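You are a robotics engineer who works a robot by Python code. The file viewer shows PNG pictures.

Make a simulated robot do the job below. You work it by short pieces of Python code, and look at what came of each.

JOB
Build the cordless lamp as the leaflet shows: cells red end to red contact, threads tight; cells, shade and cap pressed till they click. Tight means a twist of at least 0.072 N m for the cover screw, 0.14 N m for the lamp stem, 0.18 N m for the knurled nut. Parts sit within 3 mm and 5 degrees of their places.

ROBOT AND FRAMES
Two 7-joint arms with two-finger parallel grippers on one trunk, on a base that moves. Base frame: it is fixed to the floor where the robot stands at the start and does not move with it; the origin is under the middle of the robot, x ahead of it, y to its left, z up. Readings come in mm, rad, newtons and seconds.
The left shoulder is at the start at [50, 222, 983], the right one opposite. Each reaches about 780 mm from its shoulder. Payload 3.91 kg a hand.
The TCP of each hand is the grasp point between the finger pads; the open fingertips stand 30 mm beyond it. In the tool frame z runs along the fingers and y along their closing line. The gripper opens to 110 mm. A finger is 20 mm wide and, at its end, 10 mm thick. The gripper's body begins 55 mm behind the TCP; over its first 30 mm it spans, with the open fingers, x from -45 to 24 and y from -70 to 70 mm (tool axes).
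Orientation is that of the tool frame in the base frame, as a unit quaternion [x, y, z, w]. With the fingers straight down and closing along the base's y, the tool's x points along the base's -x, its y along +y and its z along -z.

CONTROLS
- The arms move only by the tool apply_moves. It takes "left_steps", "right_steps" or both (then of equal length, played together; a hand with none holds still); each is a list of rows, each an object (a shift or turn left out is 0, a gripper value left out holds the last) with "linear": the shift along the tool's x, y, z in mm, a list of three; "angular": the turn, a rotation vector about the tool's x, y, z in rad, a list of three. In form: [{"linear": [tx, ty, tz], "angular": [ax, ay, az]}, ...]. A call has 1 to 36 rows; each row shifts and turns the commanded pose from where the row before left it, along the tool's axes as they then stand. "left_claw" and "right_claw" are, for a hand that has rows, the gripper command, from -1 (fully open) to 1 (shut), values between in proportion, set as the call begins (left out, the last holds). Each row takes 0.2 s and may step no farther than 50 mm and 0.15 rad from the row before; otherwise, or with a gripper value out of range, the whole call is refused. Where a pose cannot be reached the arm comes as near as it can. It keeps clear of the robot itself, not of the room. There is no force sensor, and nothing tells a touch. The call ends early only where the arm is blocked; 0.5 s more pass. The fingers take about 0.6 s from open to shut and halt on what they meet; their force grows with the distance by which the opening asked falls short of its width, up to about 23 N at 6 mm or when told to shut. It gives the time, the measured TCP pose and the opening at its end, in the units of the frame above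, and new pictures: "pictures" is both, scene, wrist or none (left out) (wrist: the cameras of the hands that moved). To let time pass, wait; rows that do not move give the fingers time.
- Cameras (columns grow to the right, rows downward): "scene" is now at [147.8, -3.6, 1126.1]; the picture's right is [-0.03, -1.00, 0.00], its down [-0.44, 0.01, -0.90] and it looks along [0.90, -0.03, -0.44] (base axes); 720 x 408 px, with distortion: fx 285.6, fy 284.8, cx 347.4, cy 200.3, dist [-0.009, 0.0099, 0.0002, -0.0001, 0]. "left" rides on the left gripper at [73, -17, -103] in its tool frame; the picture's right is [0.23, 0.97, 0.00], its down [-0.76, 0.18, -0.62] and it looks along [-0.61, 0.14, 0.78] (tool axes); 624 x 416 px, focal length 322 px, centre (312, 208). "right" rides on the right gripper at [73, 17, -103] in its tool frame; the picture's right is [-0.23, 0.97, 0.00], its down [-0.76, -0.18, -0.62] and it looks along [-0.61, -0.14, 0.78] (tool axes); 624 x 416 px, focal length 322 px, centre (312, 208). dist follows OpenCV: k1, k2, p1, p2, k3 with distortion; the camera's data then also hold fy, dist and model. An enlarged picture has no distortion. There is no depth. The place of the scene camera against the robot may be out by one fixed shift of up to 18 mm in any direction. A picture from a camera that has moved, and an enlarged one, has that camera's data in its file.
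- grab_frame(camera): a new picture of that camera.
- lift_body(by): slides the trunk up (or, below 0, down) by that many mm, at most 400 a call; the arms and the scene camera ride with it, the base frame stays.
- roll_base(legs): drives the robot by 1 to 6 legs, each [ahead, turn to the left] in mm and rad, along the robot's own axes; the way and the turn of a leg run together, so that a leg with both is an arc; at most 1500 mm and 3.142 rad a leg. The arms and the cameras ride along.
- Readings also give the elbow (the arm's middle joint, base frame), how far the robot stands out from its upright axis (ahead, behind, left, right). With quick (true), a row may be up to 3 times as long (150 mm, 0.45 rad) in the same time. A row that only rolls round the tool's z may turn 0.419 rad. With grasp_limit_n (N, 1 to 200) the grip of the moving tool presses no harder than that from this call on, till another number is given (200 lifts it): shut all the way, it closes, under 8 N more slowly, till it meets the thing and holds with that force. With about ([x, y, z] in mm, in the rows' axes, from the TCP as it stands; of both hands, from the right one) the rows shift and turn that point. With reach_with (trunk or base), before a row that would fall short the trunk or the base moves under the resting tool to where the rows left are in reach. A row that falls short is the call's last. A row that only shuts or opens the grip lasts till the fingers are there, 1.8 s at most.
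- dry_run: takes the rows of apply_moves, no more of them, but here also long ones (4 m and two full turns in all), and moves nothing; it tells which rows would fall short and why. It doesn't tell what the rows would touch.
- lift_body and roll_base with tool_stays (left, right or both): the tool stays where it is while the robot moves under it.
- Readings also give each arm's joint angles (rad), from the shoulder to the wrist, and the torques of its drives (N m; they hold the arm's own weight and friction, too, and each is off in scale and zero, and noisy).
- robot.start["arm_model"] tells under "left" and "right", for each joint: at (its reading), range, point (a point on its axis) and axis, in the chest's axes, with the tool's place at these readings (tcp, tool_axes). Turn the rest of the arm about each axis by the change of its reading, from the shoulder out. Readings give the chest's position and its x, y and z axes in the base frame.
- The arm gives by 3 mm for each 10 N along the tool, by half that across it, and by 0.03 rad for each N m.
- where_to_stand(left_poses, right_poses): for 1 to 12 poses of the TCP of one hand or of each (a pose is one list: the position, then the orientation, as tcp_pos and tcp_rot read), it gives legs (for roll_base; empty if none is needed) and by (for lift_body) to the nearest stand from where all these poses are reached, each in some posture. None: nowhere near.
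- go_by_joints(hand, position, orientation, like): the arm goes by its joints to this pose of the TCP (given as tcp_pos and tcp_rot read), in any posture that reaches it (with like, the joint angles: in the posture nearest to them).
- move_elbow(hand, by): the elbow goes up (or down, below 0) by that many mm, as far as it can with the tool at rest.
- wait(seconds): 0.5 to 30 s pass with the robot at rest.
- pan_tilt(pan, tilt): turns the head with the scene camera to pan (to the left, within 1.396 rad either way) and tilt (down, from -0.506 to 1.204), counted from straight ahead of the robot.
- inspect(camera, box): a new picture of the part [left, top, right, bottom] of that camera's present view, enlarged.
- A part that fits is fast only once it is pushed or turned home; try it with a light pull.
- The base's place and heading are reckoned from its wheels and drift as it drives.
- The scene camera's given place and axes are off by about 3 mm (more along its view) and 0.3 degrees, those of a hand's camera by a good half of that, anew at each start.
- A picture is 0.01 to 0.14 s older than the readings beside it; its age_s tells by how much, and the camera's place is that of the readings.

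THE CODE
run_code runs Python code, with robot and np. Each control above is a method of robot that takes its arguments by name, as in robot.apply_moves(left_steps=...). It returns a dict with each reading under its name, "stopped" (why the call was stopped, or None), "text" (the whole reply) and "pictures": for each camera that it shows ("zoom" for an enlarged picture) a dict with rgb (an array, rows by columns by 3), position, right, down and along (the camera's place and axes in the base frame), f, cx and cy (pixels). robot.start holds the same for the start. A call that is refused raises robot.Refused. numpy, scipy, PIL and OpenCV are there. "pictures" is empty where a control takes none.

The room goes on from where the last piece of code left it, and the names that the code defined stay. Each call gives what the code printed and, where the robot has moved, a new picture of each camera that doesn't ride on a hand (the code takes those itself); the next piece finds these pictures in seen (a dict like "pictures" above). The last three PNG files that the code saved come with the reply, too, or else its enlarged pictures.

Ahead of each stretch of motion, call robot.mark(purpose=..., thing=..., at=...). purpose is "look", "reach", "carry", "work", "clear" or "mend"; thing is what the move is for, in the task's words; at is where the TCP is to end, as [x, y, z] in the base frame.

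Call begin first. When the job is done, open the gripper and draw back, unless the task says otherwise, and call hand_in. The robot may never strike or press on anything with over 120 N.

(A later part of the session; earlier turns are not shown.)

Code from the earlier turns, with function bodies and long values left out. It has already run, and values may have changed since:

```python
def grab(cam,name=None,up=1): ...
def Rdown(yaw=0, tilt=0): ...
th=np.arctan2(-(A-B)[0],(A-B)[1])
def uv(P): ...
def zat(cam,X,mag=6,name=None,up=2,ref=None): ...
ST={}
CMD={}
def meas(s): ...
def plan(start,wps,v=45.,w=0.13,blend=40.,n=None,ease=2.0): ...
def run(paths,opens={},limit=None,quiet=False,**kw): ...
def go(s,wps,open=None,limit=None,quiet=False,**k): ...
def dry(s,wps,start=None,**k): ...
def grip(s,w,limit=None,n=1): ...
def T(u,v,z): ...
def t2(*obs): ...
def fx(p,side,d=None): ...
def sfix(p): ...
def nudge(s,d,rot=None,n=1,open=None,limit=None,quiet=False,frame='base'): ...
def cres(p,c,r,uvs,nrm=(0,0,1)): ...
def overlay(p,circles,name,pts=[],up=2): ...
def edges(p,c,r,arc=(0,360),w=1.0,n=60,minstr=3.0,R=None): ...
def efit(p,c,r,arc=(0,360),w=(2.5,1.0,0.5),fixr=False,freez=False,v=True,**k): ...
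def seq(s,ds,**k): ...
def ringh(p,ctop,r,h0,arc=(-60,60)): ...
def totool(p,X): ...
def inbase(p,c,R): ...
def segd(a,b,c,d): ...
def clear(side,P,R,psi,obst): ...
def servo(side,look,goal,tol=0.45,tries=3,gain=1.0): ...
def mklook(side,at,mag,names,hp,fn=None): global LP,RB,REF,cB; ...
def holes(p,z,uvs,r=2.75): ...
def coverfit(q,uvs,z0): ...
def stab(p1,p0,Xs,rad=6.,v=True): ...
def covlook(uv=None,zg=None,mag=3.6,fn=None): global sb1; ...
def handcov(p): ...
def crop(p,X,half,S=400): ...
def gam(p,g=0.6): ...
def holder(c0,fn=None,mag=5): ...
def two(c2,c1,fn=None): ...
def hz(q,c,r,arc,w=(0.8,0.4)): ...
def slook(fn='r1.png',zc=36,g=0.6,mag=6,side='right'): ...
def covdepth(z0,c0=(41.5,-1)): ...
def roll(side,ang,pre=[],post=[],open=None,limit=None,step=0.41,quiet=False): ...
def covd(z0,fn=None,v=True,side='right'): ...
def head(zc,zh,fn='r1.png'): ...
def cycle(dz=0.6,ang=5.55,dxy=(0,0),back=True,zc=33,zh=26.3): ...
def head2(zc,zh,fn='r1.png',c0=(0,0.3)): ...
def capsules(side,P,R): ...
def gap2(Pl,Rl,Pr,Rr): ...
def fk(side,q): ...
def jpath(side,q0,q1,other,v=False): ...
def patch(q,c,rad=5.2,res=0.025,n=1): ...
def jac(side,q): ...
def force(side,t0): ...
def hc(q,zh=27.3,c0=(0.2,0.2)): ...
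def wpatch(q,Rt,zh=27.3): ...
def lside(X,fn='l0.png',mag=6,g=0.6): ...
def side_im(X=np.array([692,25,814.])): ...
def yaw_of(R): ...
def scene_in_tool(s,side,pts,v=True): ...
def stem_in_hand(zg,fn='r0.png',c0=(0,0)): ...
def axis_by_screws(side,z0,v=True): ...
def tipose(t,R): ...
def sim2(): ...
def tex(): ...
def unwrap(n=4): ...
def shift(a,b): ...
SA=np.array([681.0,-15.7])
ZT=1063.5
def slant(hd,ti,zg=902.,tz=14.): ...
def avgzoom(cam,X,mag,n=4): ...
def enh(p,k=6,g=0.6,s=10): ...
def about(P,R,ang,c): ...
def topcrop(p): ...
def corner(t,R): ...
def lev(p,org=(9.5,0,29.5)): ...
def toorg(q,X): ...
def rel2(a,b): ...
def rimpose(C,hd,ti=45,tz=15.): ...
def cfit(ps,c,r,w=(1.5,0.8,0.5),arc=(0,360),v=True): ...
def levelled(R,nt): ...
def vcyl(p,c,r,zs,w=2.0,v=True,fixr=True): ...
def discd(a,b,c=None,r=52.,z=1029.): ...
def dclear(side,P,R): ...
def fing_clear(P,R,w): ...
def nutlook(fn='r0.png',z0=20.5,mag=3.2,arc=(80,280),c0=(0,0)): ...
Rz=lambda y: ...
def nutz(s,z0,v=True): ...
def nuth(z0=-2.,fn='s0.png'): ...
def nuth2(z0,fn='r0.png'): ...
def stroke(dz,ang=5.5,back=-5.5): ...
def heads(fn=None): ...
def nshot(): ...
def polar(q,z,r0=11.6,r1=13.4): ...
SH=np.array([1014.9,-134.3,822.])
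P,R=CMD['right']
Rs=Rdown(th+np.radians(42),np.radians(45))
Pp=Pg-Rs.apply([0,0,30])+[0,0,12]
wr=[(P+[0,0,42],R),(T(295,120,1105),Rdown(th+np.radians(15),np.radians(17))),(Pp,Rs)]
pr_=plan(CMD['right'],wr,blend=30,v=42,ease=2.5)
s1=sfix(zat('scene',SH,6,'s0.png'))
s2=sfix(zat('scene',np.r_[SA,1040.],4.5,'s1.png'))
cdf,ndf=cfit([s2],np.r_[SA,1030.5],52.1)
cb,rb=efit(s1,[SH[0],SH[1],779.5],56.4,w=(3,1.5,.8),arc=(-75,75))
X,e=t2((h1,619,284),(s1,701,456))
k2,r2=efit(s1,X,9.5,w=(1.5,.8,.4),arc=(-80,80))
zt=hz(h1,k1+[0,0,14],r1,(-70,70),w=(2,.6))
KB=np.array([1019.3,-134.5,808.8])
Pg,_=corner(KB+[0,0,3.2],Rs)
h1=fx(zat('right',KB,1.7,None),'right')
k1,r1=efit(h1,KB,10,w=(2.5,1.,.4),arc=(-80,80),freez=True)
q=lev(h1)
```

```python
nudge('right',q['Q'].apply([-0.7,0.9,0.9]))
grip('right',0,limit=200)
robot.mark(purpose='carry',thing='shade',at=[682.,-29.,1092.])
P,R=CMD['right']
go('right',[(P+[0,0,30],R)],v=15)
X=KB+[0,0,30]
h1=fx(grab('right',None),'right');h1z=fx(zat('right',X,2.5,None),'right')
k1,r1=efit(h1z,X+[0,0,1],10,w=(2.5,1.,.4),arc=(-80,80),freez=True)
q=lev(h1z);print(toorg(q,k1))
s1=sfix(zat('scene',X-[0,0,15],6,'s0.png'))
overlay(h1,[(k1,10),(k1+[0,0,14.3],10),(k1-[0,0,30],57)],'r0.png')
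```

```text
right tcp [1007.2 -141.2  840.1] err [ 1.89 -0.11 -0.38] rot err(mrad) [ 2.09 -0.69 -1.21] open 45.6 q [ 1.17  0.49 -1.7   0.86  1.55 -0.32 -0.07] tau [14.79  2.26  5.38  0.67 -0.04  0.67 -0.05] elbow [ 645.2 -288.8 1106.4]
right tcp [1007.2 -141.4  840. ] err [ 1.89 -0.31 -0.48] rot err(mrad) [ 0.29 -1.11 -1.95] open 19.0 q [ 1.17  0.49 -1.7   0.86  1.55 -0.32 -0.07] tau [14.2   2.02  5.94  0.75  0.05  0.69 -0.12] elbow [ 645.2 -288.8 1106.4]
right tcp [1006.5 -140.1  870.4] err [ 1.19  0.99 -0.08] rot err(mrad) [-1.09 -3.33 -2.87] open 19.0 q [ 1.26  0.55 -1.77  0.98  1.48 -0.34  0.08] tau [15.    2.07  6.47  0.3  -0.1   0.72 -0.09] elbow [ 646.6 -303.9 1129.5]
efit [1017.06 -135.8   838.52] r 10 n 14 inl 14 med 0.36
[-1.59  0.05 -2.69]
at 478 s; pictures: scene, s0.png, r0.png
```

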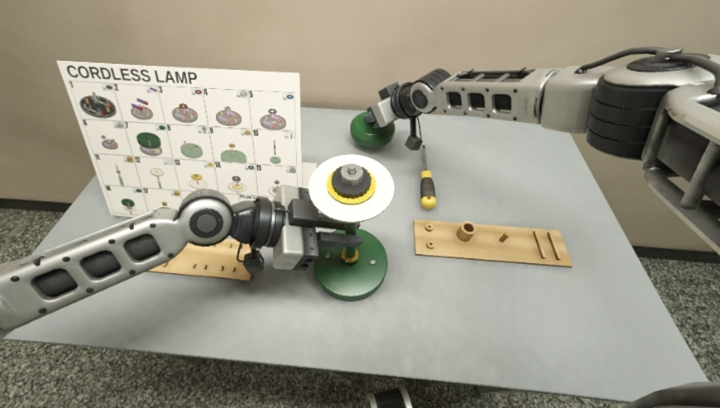

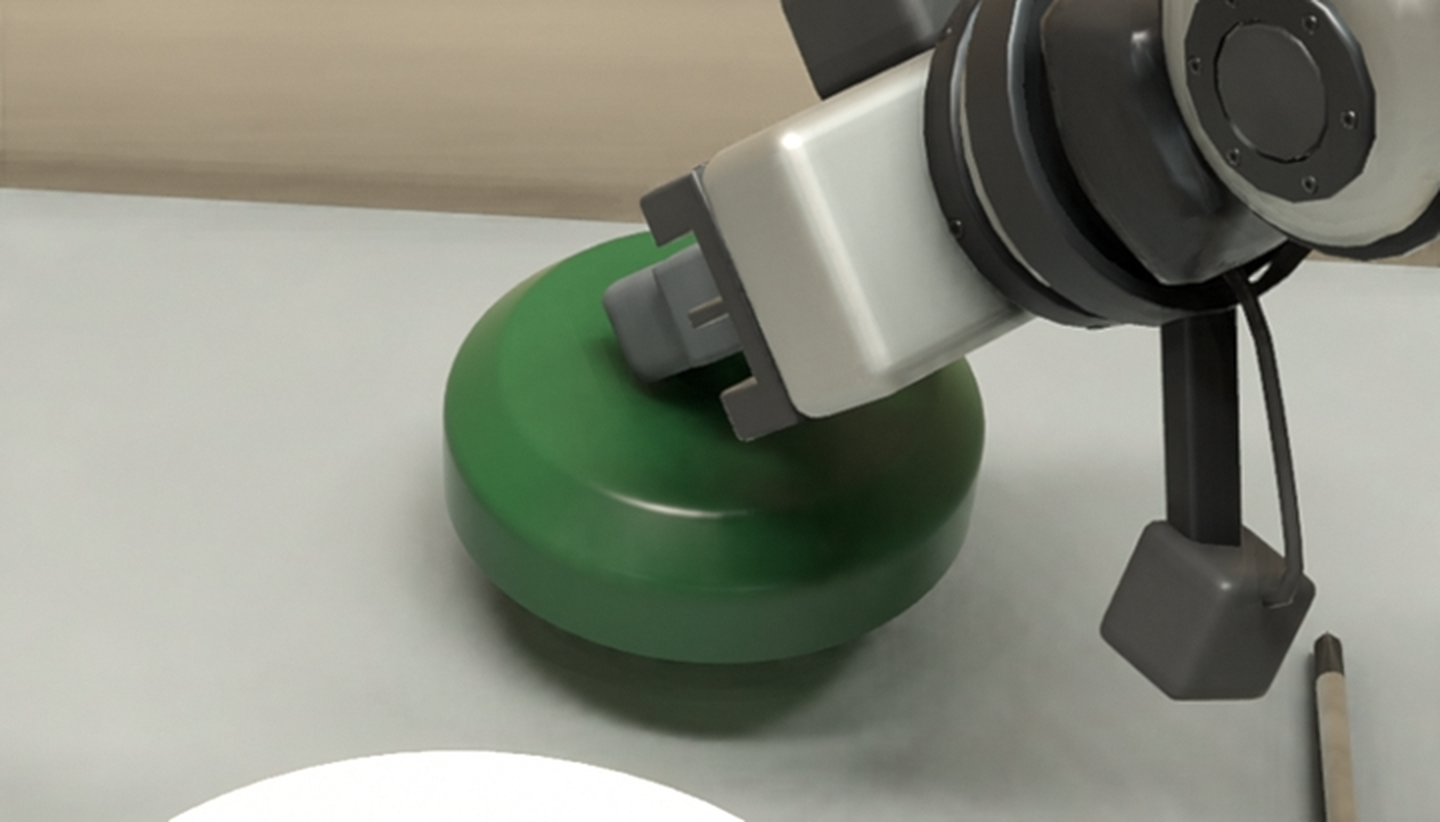

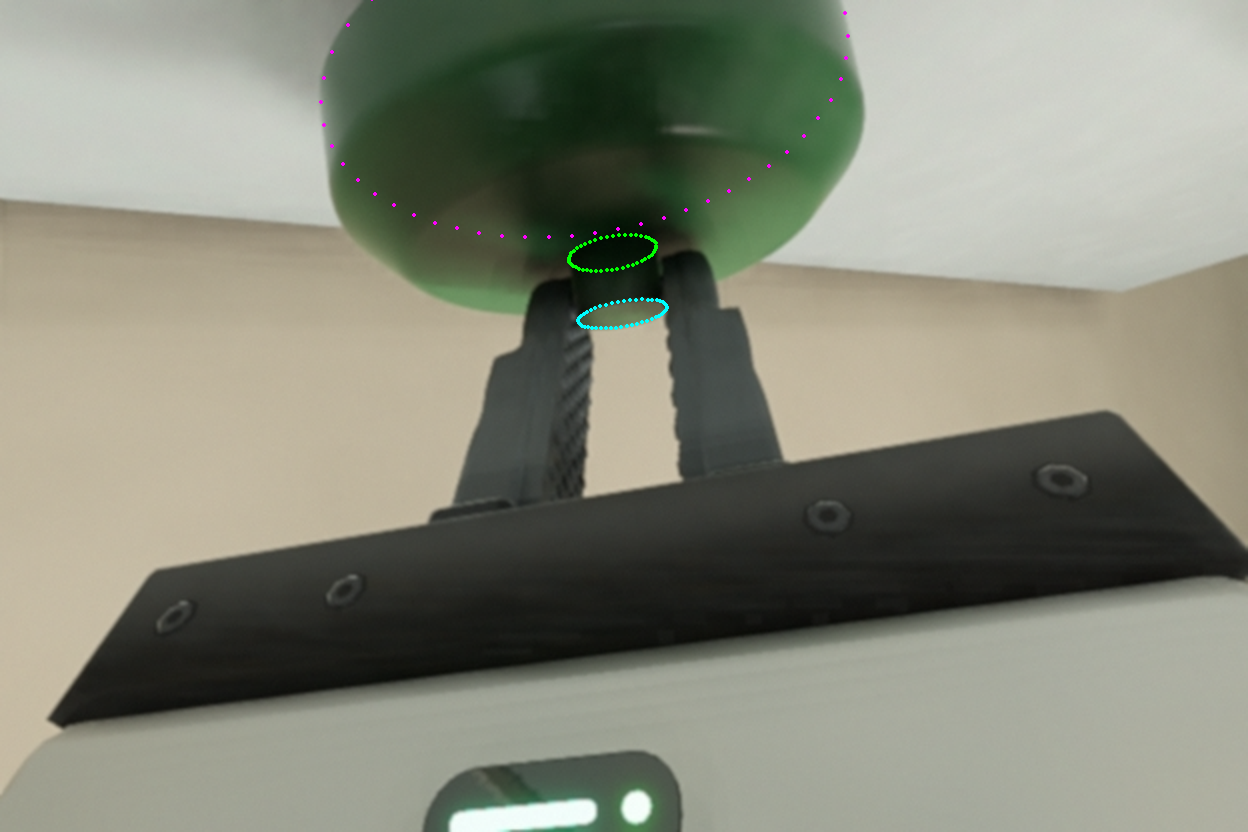

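```python
cS=totool(h1z,k1)+CMD['right'][1].inv().apply(q['Q'].apply([0.5,0,0]));print(cS)   # knob base in the tool
csb,nsb=cfit([s1],k1-[0,0,30],57,w=(3,1.5,.7),arc=(-80,80))
Rd=rimpose([0,0,0],108)[1];Pd=np.r_[SA+[-0.8,0.6],ZT+10+30]-Rd.apply(cS)
wr=[(T(455,115,1030),rimpose([0,0,0],60)[1]),(T(300,120,1150),rimpose([0,0,0],90)[1]),(Pd+[40,-12,8],rimpose([0,0,0],105)[1]),(Pd,Rd)]
dry('right',wr+[(Pd-[0,0,50],Rd)])
pr_=plan(CMD['right'],wr,v=36,ease=3)
for p,r in pr_:
    b=p+r.apply(cS)-[0,0,30];print(np.round(np.r_[uv(b),b[2],np.linalg.norm(b[:2]-SA)]),end=' ')
```

```text
[12.17  0.05 30.64]
cfit [1023.15 -136.85  804.92] normal(mrad) [11.59 -3.38] med 0.17 inl 25 25
15 every row is in reach
[528. 143. 816. 354.] [521. 141. 832. 347.] [509. 138. 860. 336.] [495. 135. 892. 322.] [481. 131. 925. 308.] [465. 128. 957. 293.] [442. 128. 983. 270.] [ 413.  129. 1006.  242.] [ 384.  130. 1028.  213.] [ 354.  131. 1049.  183.] [ 325.  132. 1071.  154.] [ 294.  138. 1084.  123.] [ 260.  149. 1086.   88.] [ 226.  163. 1082.   52.] [ 197.  168. 1078.   23.] [ 179.  168. 1075.    5.] [ 174.  168. 1074.    1.]
at 478 s; pictures: scene
```

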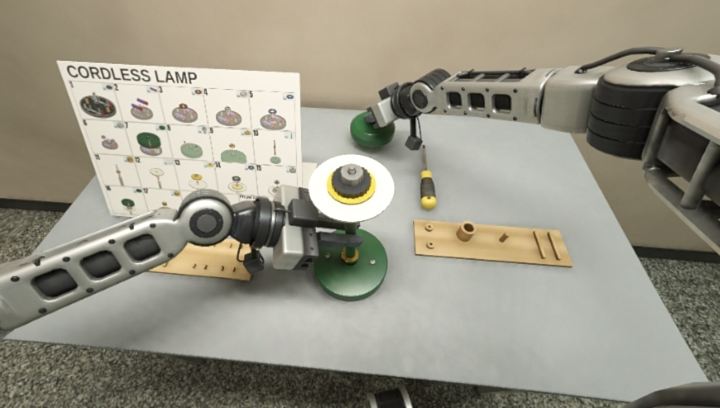

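```python
run({'right':pr_})
P,R=meas('right');kb=P+R.apply(cS)
s1=sfix(zat('scene',np.r_[SA,1065.],3.2,None))
print('knob base by arm',kb)
cb,rb=efit(s1,kb-[0,0,30.8],57,w=(3,1.5,.7),arc=(-80,80))
cb2,_=efit(s1,kb-[0,0,30.8],57,w=(3,1.5,.7),arc=(-80,80),freez=True)
csb,nsb=cfit([s1],cb,57,w=(1.5,.7),arc=(-80,80))
cd,_=efit(s1,cdf,52.1,w=(1.5,.7),arc=(-80,80),fixr=True)
overlay(s1,[(cb,rb),(cd,52.1)],'s0.png')
h1=fx(grab('right','r0.png',2),'right')
```

```text
right tcp [ 680.9  -29.7 1134.5] err [ 0.1  -1.55  0.73] rot err(mrad) [-4.51  4.67 -1.67] open 19.0 q [ 1.68  1.06 -1.48  2.21  2.09 -0.99 -0.52] tau [ 9.11  0.7   6.53 -0.8   0.31  0.71 -0.06] elbow [ 560.8 -419.4 1229.3]
knob base by arm [ 680.18  -16.79 1104.18]
efit [ 679.94  -17.27 1073.38] r 56.646 n 26 inl 24 med 0.3
efit [ 681.28  -17.55 1071.94] r 57 n 26 inl 24 med 0.29
cfit [ 680.93  -17.53 1073.1 ] normal(mrad) [-12.27   5.02] med 0.24 inl 26 26
efit [ 682.06  -16.58 1029.95] r 52.1 n 24 inl 22 med 0.19
at 481 s; pictures: scene, s0.png, r0.png
```

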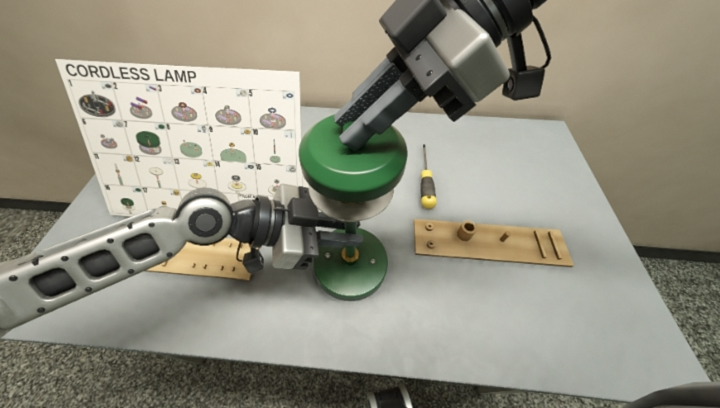

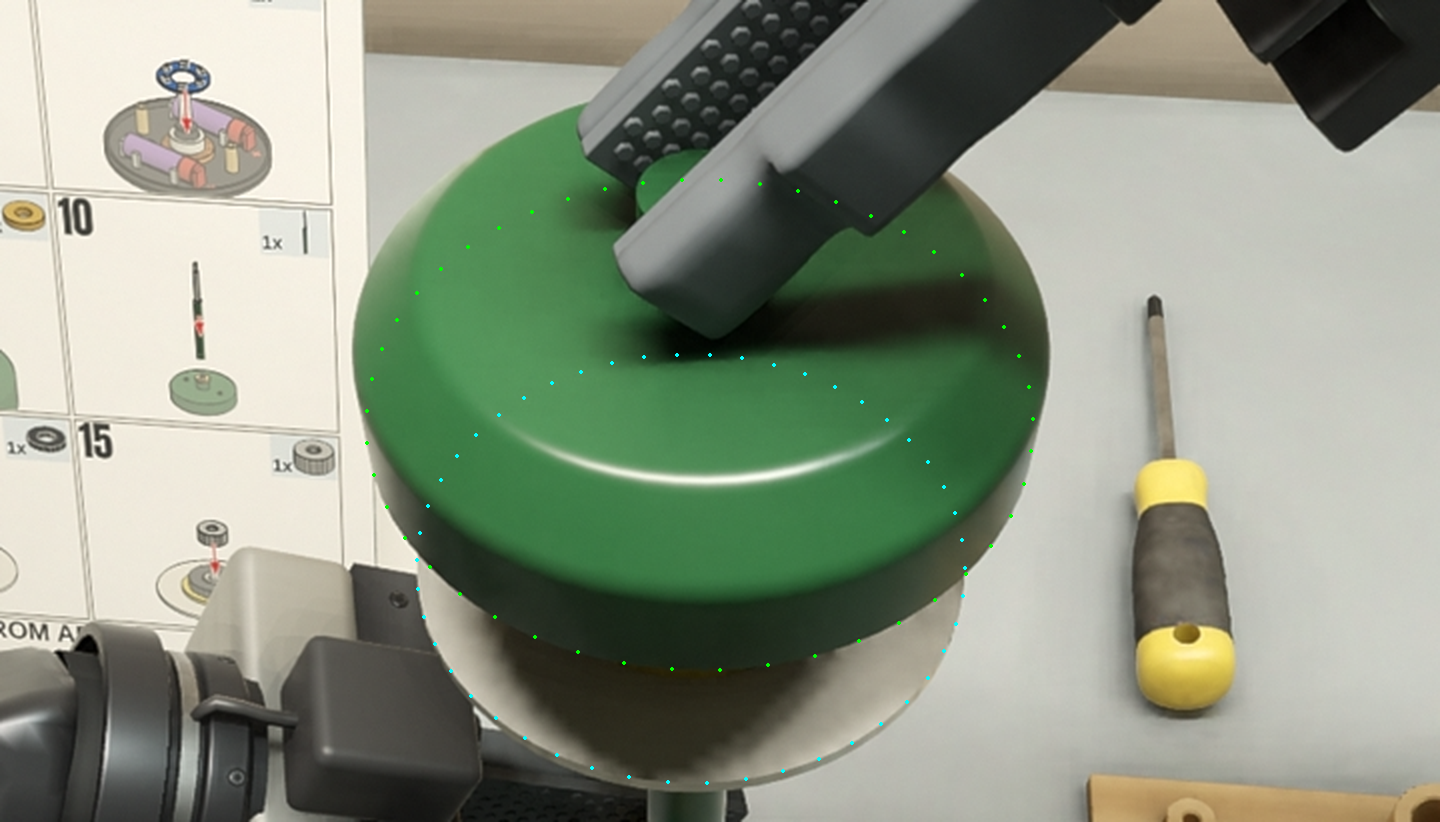

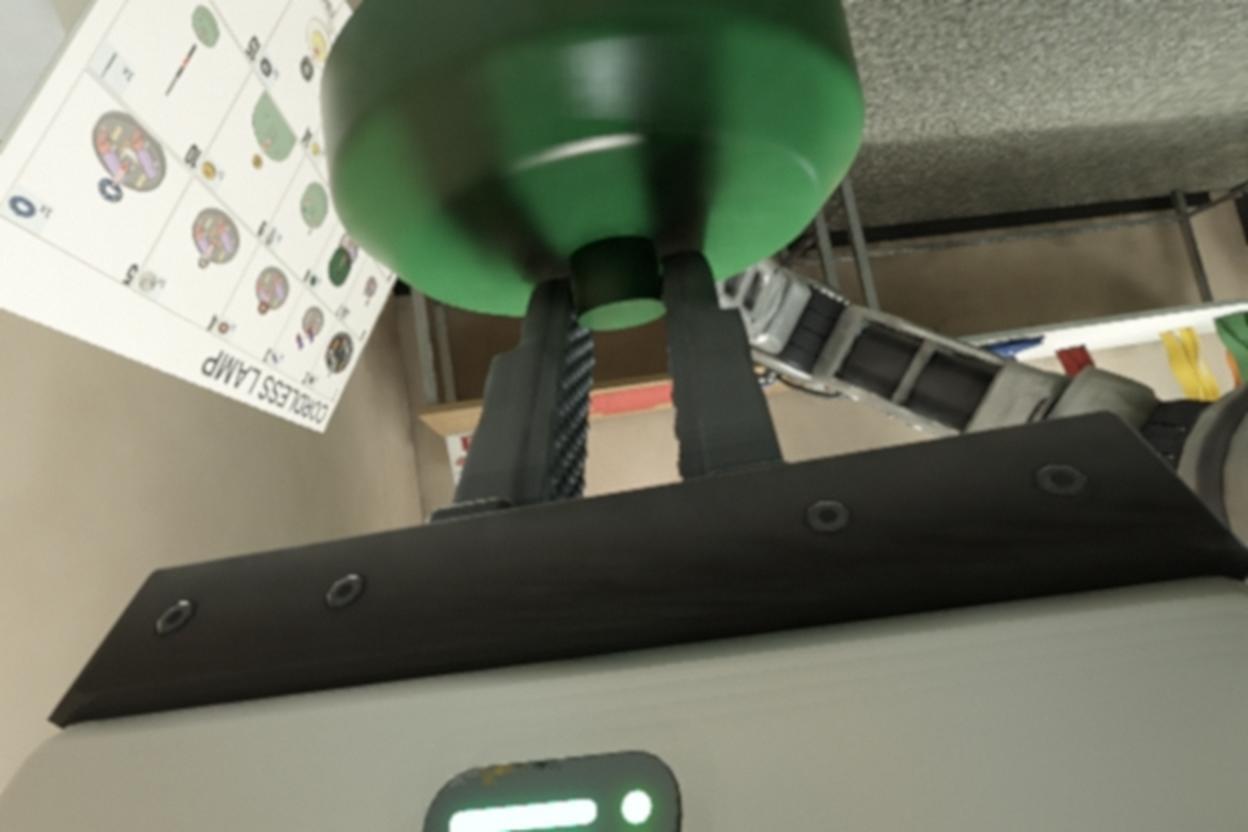

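```python
t0r=np.array(ST['right_joint torques']);t0l=np.array(ST['left_joint torques'])
d=np.array([0.4,0.5,0])
seq('right',[d+[0,0,-3],d+[0,0,-10],d+[0,0,-17],d+[0,0,-22]])
print(force('right',t0r))
def shlook(fn='s0.png',dif=True):
    P,R=meas('right');kb=P+R.apply(cS)
    s1=sfix(zat('scene',np.r_[SA,1040.],3.5,None))
    print('knob base by arm',kb)
    cb,_=efit(s1,kb-[-0.8,0.6,31.8],57,w=(3,1.5,.7),arc=(-80,80),freez=True)
    L=[(cb,57)]
    if dif: cd,_=efit(s1,cdf,52.1,w=(1.2,.6),arc=(-55,55),fixr=True);L.append((cd,52.1))
    overlay(s1,L,fn);return s1,cb
s1,cb=shlook()
h1=fx(grab('right','r0.png',2),'right')
```

```text
right tcp [ 682.6  -27.9 1112.5] err [ 1.4  -0.25  0.73] rot err(mrad) [-4.51  4.67 -1.67] open 19.0 q [ 1.63  1.06 -1.5   2.22  2.04 -0.95 -0.54] tau [ 8.39 -0.14  6.31  0.07  0.21  0.78 -0.01] elbow [ 558.9 -418.  1224.1]
[ 0.05  2.83 -2.31]
knob base by arm [ 681.88  -14.99 1082.18]
efit [ 682.33  -16.76 1049.66] r 57 n 25 inl 25 med 0.25
efit [ 682.29  -16.64 1029.95] r 52.1 n 16 inl 16 med 0.21
at 483 s; pictures: scene, s0.png, r0.png
```

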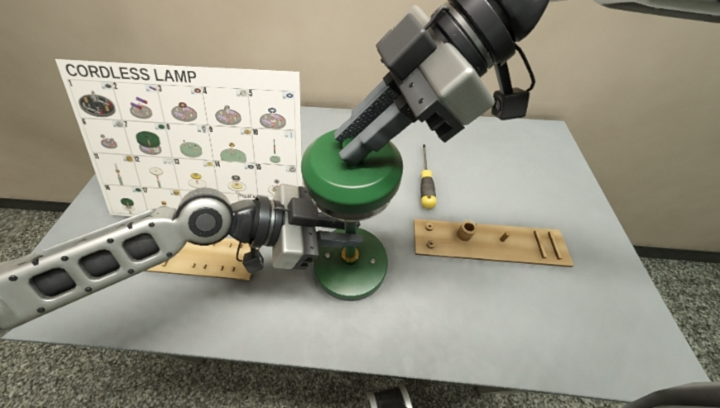

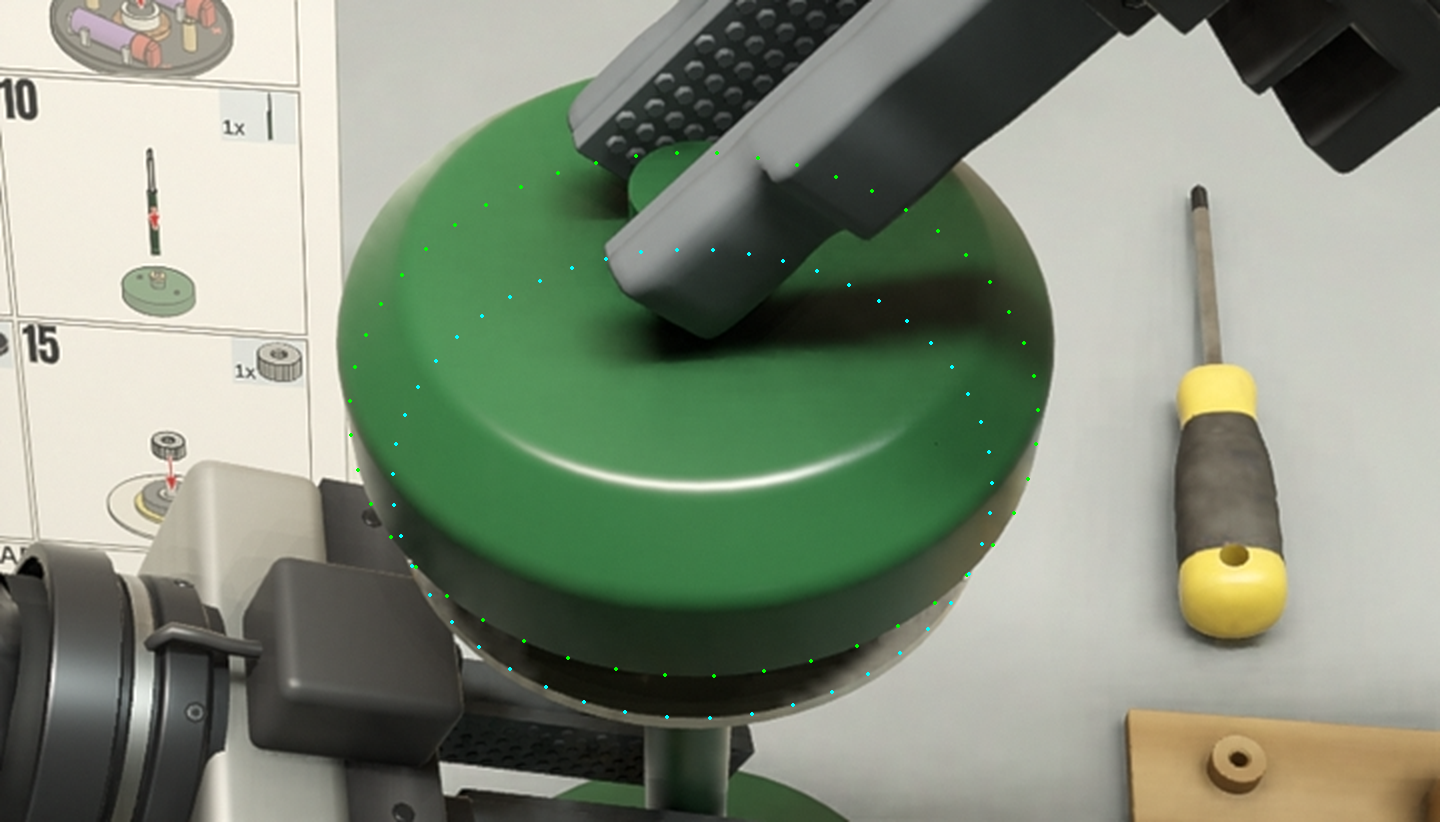

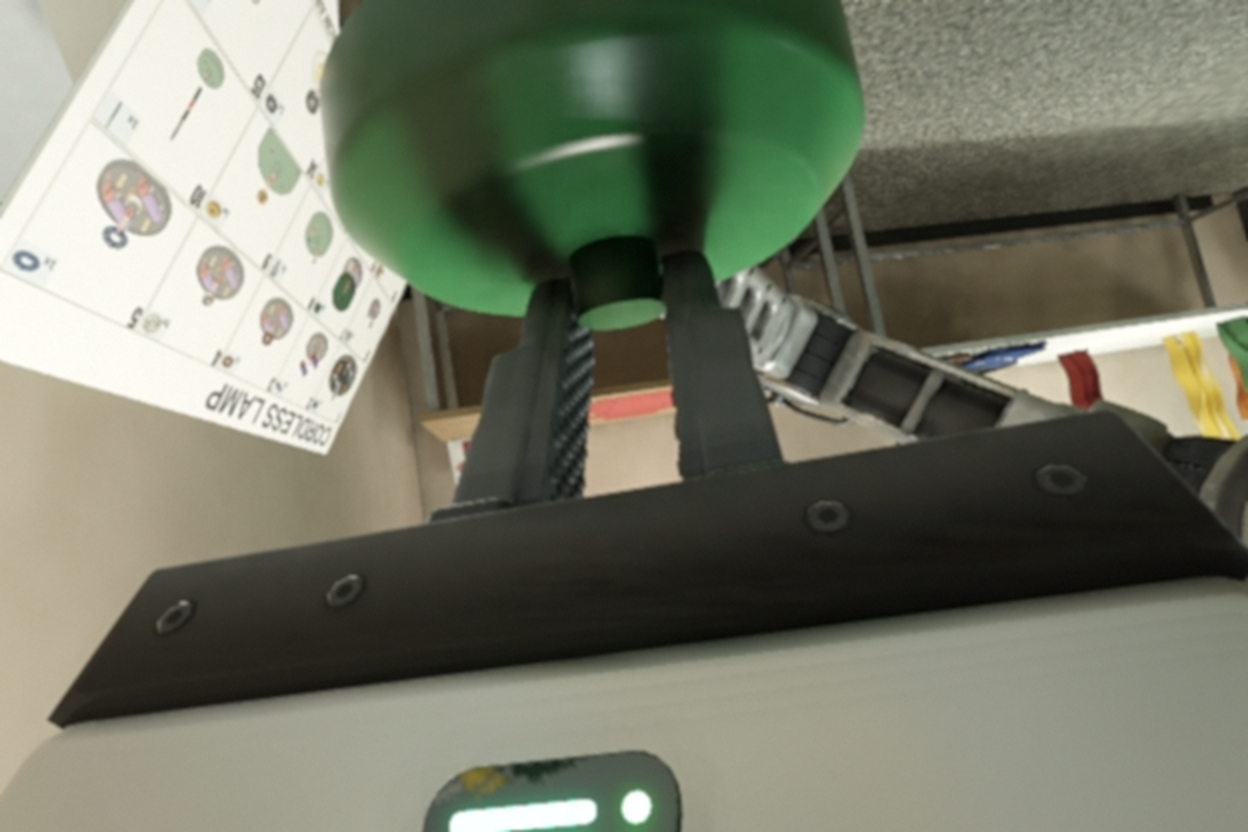

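```python
seq('right',[[0,0,-3],[0,0,-8],[0,0,-12],[0,0,-14]])
print(force('right',t0r))
s1,cb=shlook(dif=False)
```

```text
right tcp [ 680.5  -27.2 1097.3] err [-0.7   0.45 -0.47] rot err(mrad) [-4.51  4.67 -1.67] open 19.0 q [ 1.6   1.07 -1.52  2.23  2.   -0.92 -0.55] tau [ 8.49  0.41  6.7   0.06  0.24  0.75 -0.07] elbow [ 558.8 -421.8 1218.9]
[-0.23  1.45 -1.  ]
knob base by arm [ 679.78  -14.29 1066.98]
efit [ 681.15  -16.4  1036.37] r 57 n 23 inl 21 med 0.18
at 484 s; pictures: scene, s0.png
```

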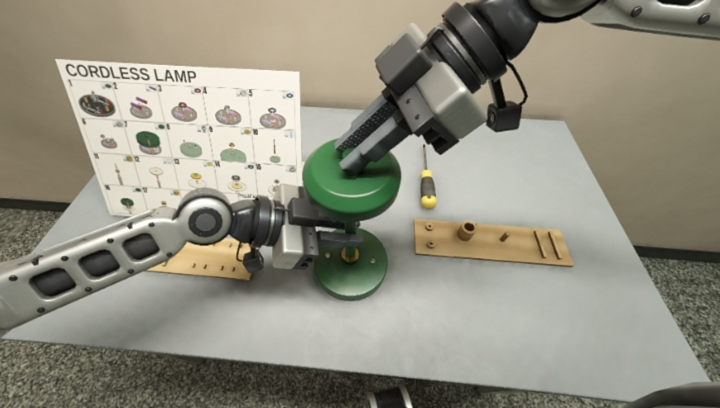

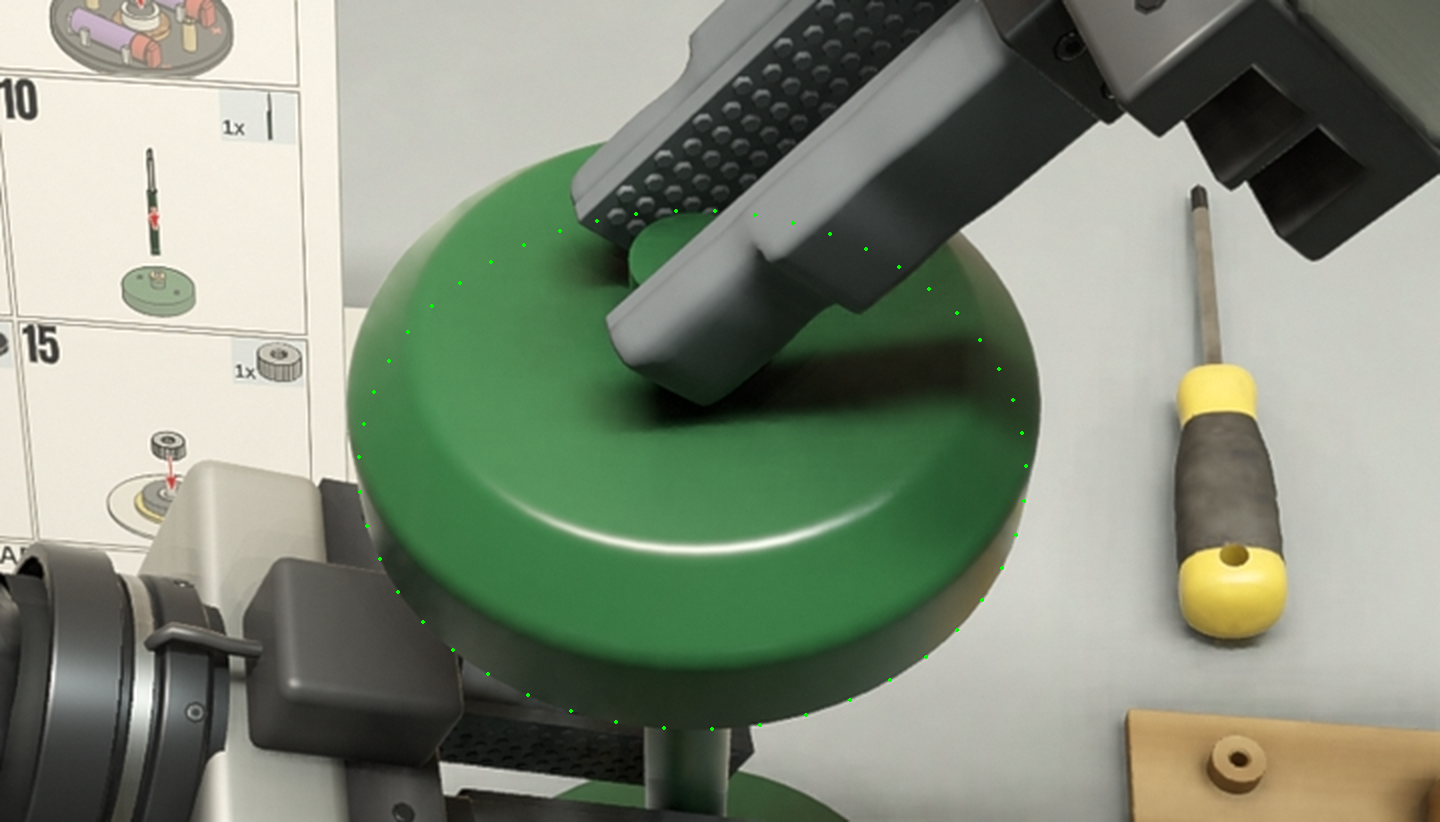

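```python
def rimz(s,z0): return round(hz(s,[682.0,-16.6,z0],57,(-50,50),w=(2.5,1.,.5)),2)
print(rimz(s1,1036))
seq('right',[[0.3,-0.1,-2.5],[0.3,-0.1,-5],[0.3,-0.1,-6.5]])
print(force('right',t0r))
s1,cb=shlook(dif=False);print(rimz(s1,cb[2]))
```

```text
1034.81
right tcp [ 681.9  -27.8 1092. ] err [ 0.4  -0.05  0.73] rot err(mrad) [-0.49 -0.25 -0.72] open 19.0 q [ 1.58  1.07 -1.52  2.23  2.   -0.91 -0.56] tau [ 8.37  1.4   6.09 -1.17 -0.56  0.48 -0.14] elbow [ 560.7 -417.4 1213.9]
[ 3.19 -0.82 -3.81]
knob base by arm [ 681.32  -14.77 1061.73]
efit [ 681.95  -16.66 1030.65] r 57 n 23 inl 20 med 0.28
1030.55
at 485 s; pictures: scene, s0.png
```

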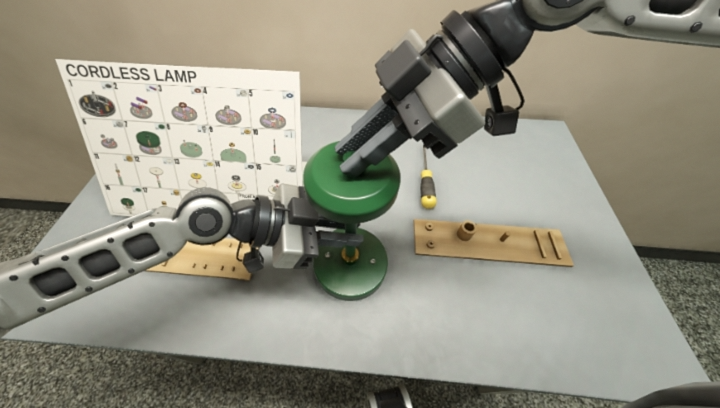

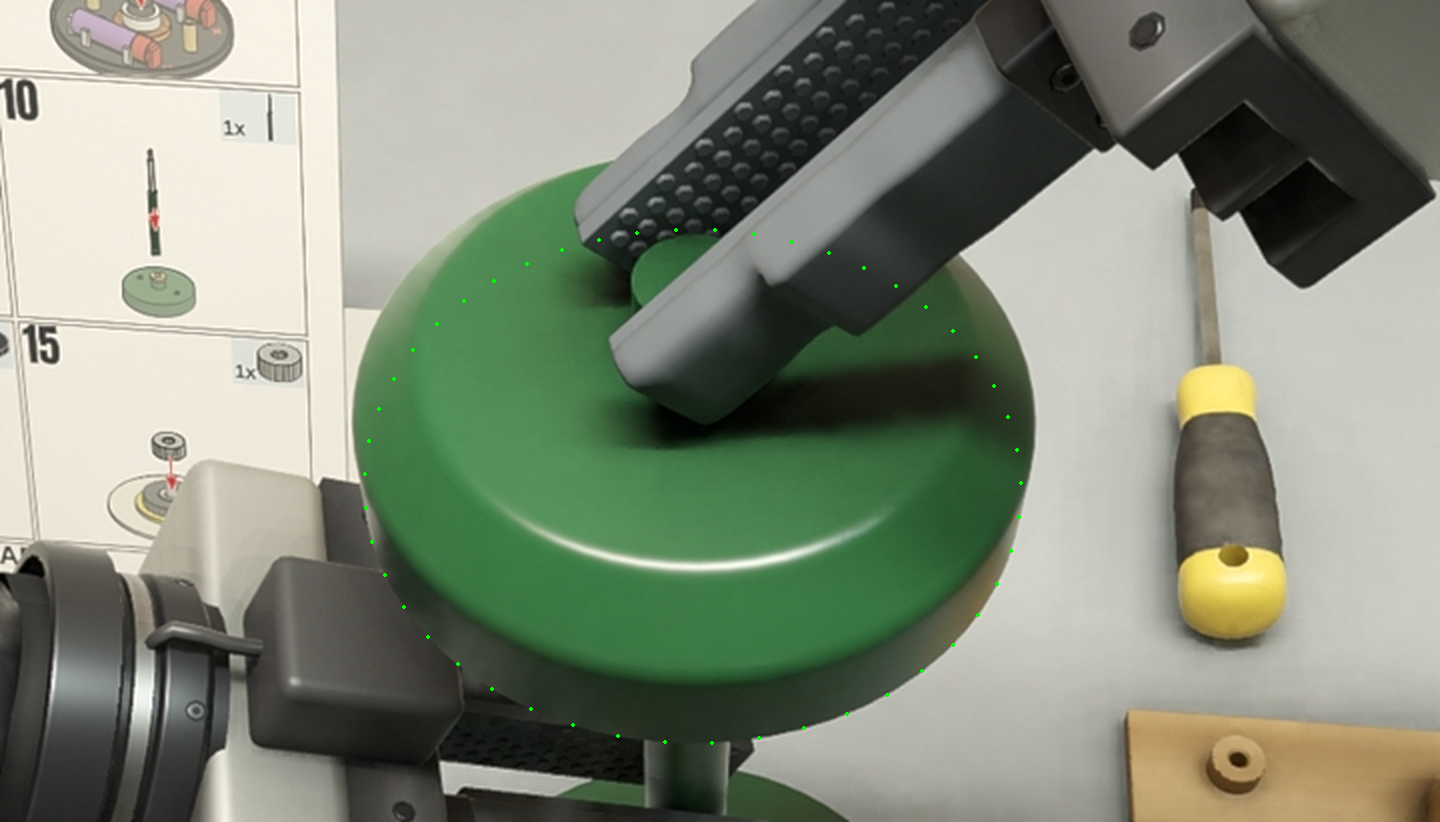

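```python
robot.mark(purpose='work',thing='shade',at=[float(x) for x in CMD['right'][0]-[0,0,8]])
seq('right',[[0,0,-2],[0,0,-4],[0,0,-6]])
print(force('right',t0r))
s1,cb=shlook(dif=False);print(rimz(s1,cb[2]))
h1=fx(grab('right','r0.png',2),'right')
```

```text
right tcp [ 681.7  -27.8 1091.8] err [ 0.2  -0.05  6.53] rot err(mrad) [ 9.04 -3.21 -0.48] open 19.1 q [ 1.57  1.07 -1.52  2.23  2.   -0.91 -0.57] tau [ 4.2   0.63  2.06 -1.08 -1.3  -0.86 -0.18] elbow [ 556.3 -421.8 1210.1]
[  3.61   1.03 -17.51]
knob base by arm [ 681.2   -14.48 1061.65]
efit [ 681.63  -16.32 1030.84] r 57 n 23 inl 20 med 0.24
1030.09
at 486 s; pictures: scene, s0.png, r0.png
```

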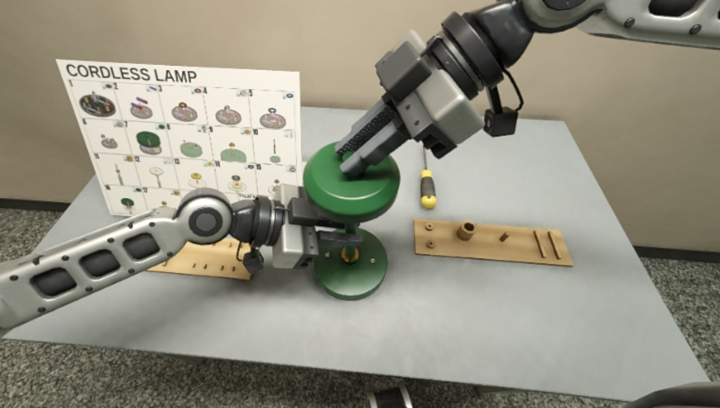

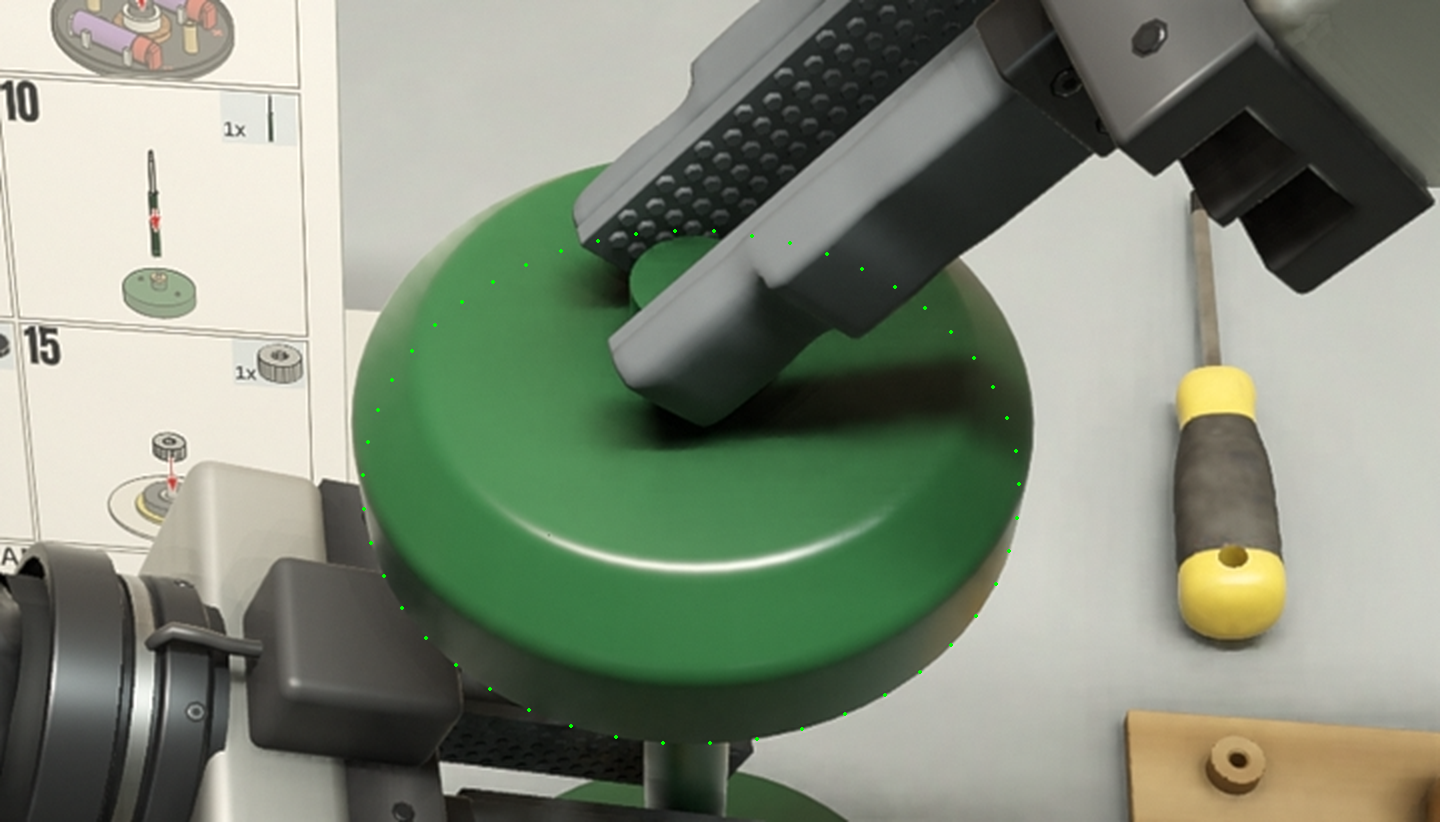

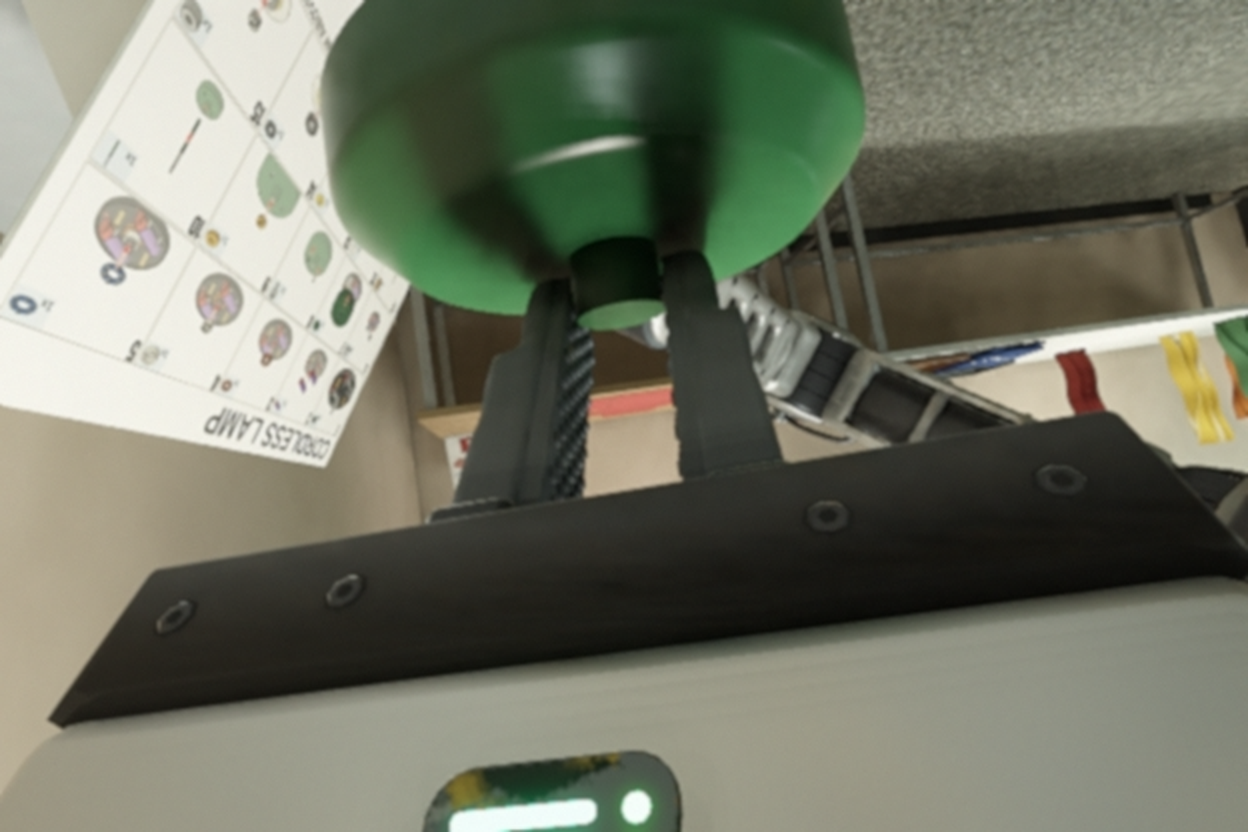

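```python
seq('right',[[0,0,-2],[0,0,-4],[0,0,-5]])
print(force('right',t0r))
s1,cb=shlook(dif=False);print(rimz(s1,cb[2]))
h1=fx(grab('right','r0.png',2),'right')
```

```text
right tcp [ 681.7  -27.9 1091.6] err [ 0.2  -0.15 11.33] rot err(mrad) [18.59 -7.24  2.37] open 19.1 q [ 1.57  1.08 -1.52  2.23  2.   -0.9  -0.58] tau [ 0.93  1.29 -1.42 -0.66 -2.12 -1.87 -0.1 ] elbow [ 555.3 -420.1 1214.9]
[  4.73   1.94 -28.63]
knob base by arm [ 681.29  -14.29 1061.58]
efit [ 682.    -16.39 1030.33] r 57 n 24 inl 21 med 0.23
1030.33
at 487 s; pictures: scene, s0.png, r0.png
```

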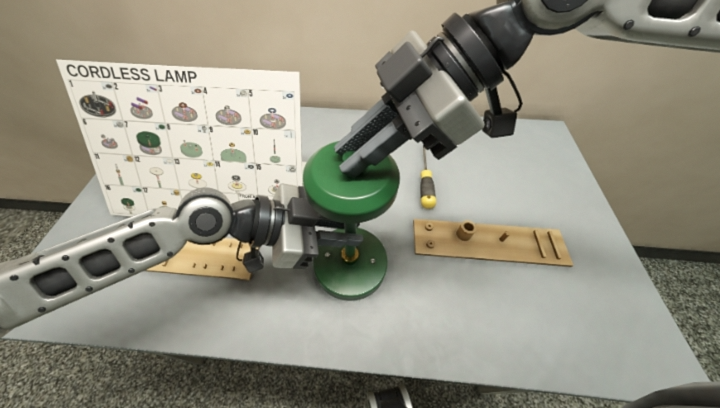

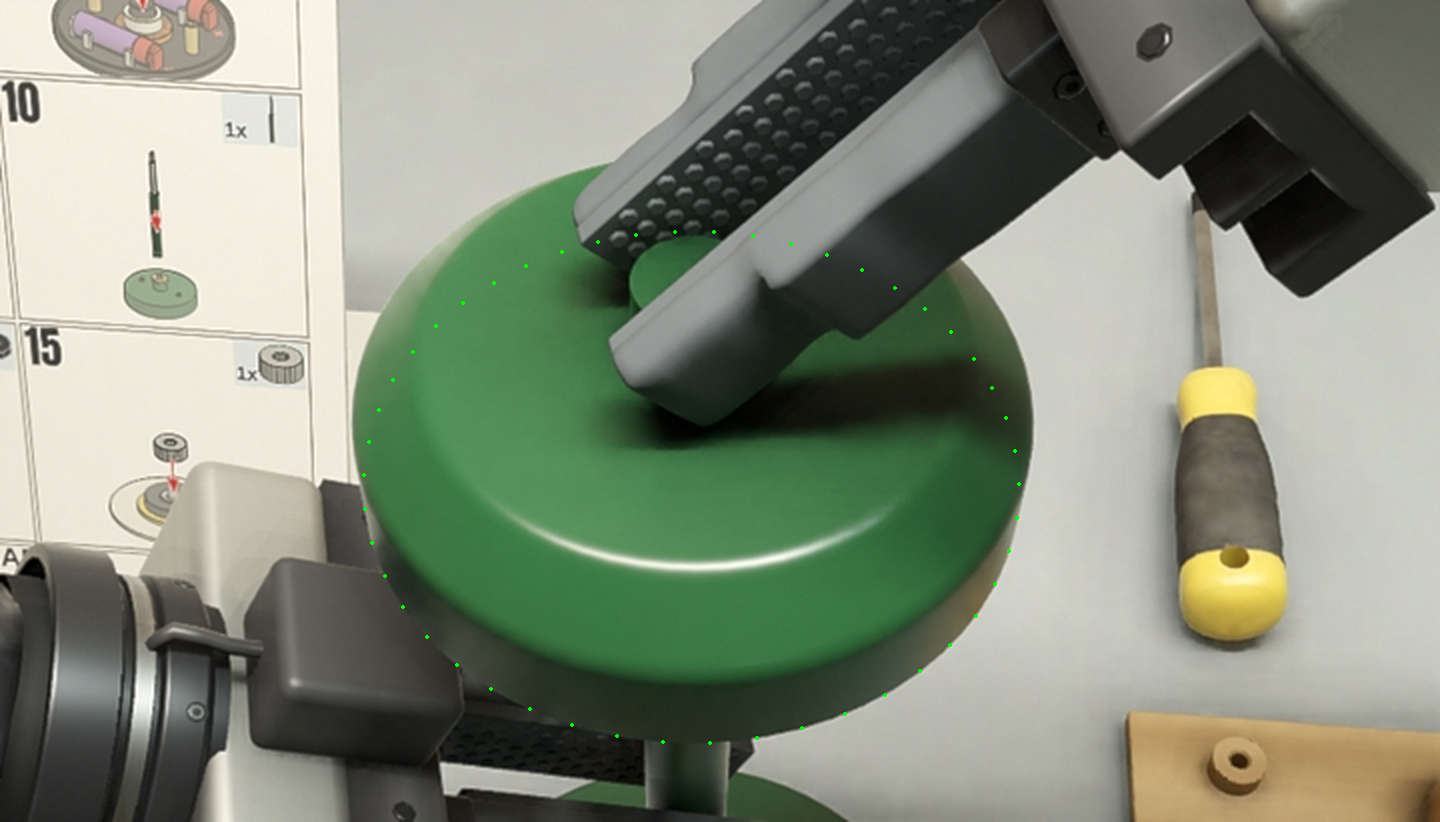

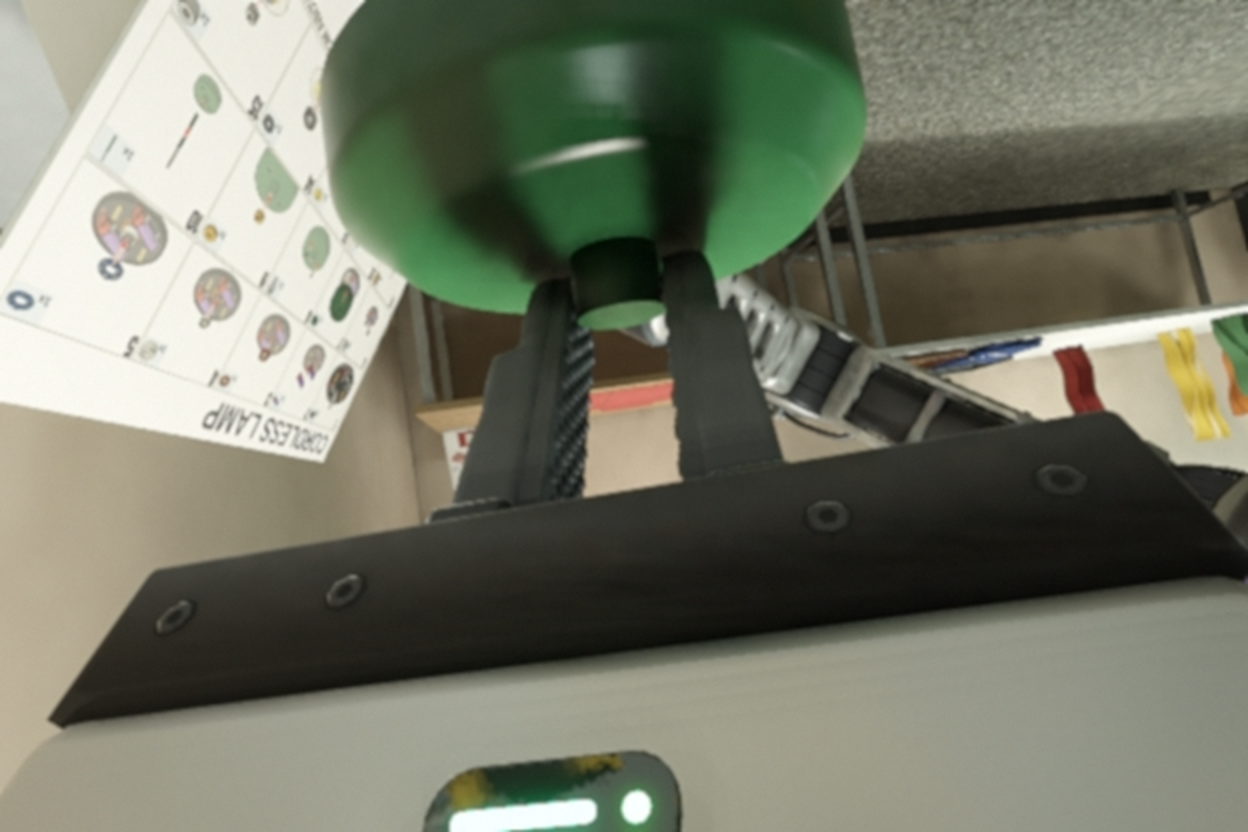

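```python
seq('right',[[0,0,4],[0,0,9],[0,0,12],[0,0,14],[0,0,15]])
print(force('right',t0r),force('left',t0l))
s1,cb=shlook(dif=False);print(rimz(s1,cb[2]))
heads();
```

```text
right tcp [ 682.4  -28.1 1092.2] err [ 0.9  -0.35 -3.07] rot err(mrad) [-3.13  1.23  3.  ] open 19.1 q [ 1.58  1.07 -1.53  2.23  1.99 -0.91 -0.56] tau [11.47  0.56  9.48 -0.11  0.56  1.61  0.03] elbow [ 559.7 -420.6 1214.2]
[0.11 0.29 7.69] [-0.6   0.19 -0.42]
knob base by arm [ 681.73  -15.15 1061.89]
efit [ 682.08  -16.85 1031.42] r 57 n 24 inl 24 med 0.17
1031.58
heads [array([666.99, -55.45, 815.  ]), array([694.12,  23.86, 815.  ])] angle -108.88
at 488 s; pictures: scene, s0.png
```

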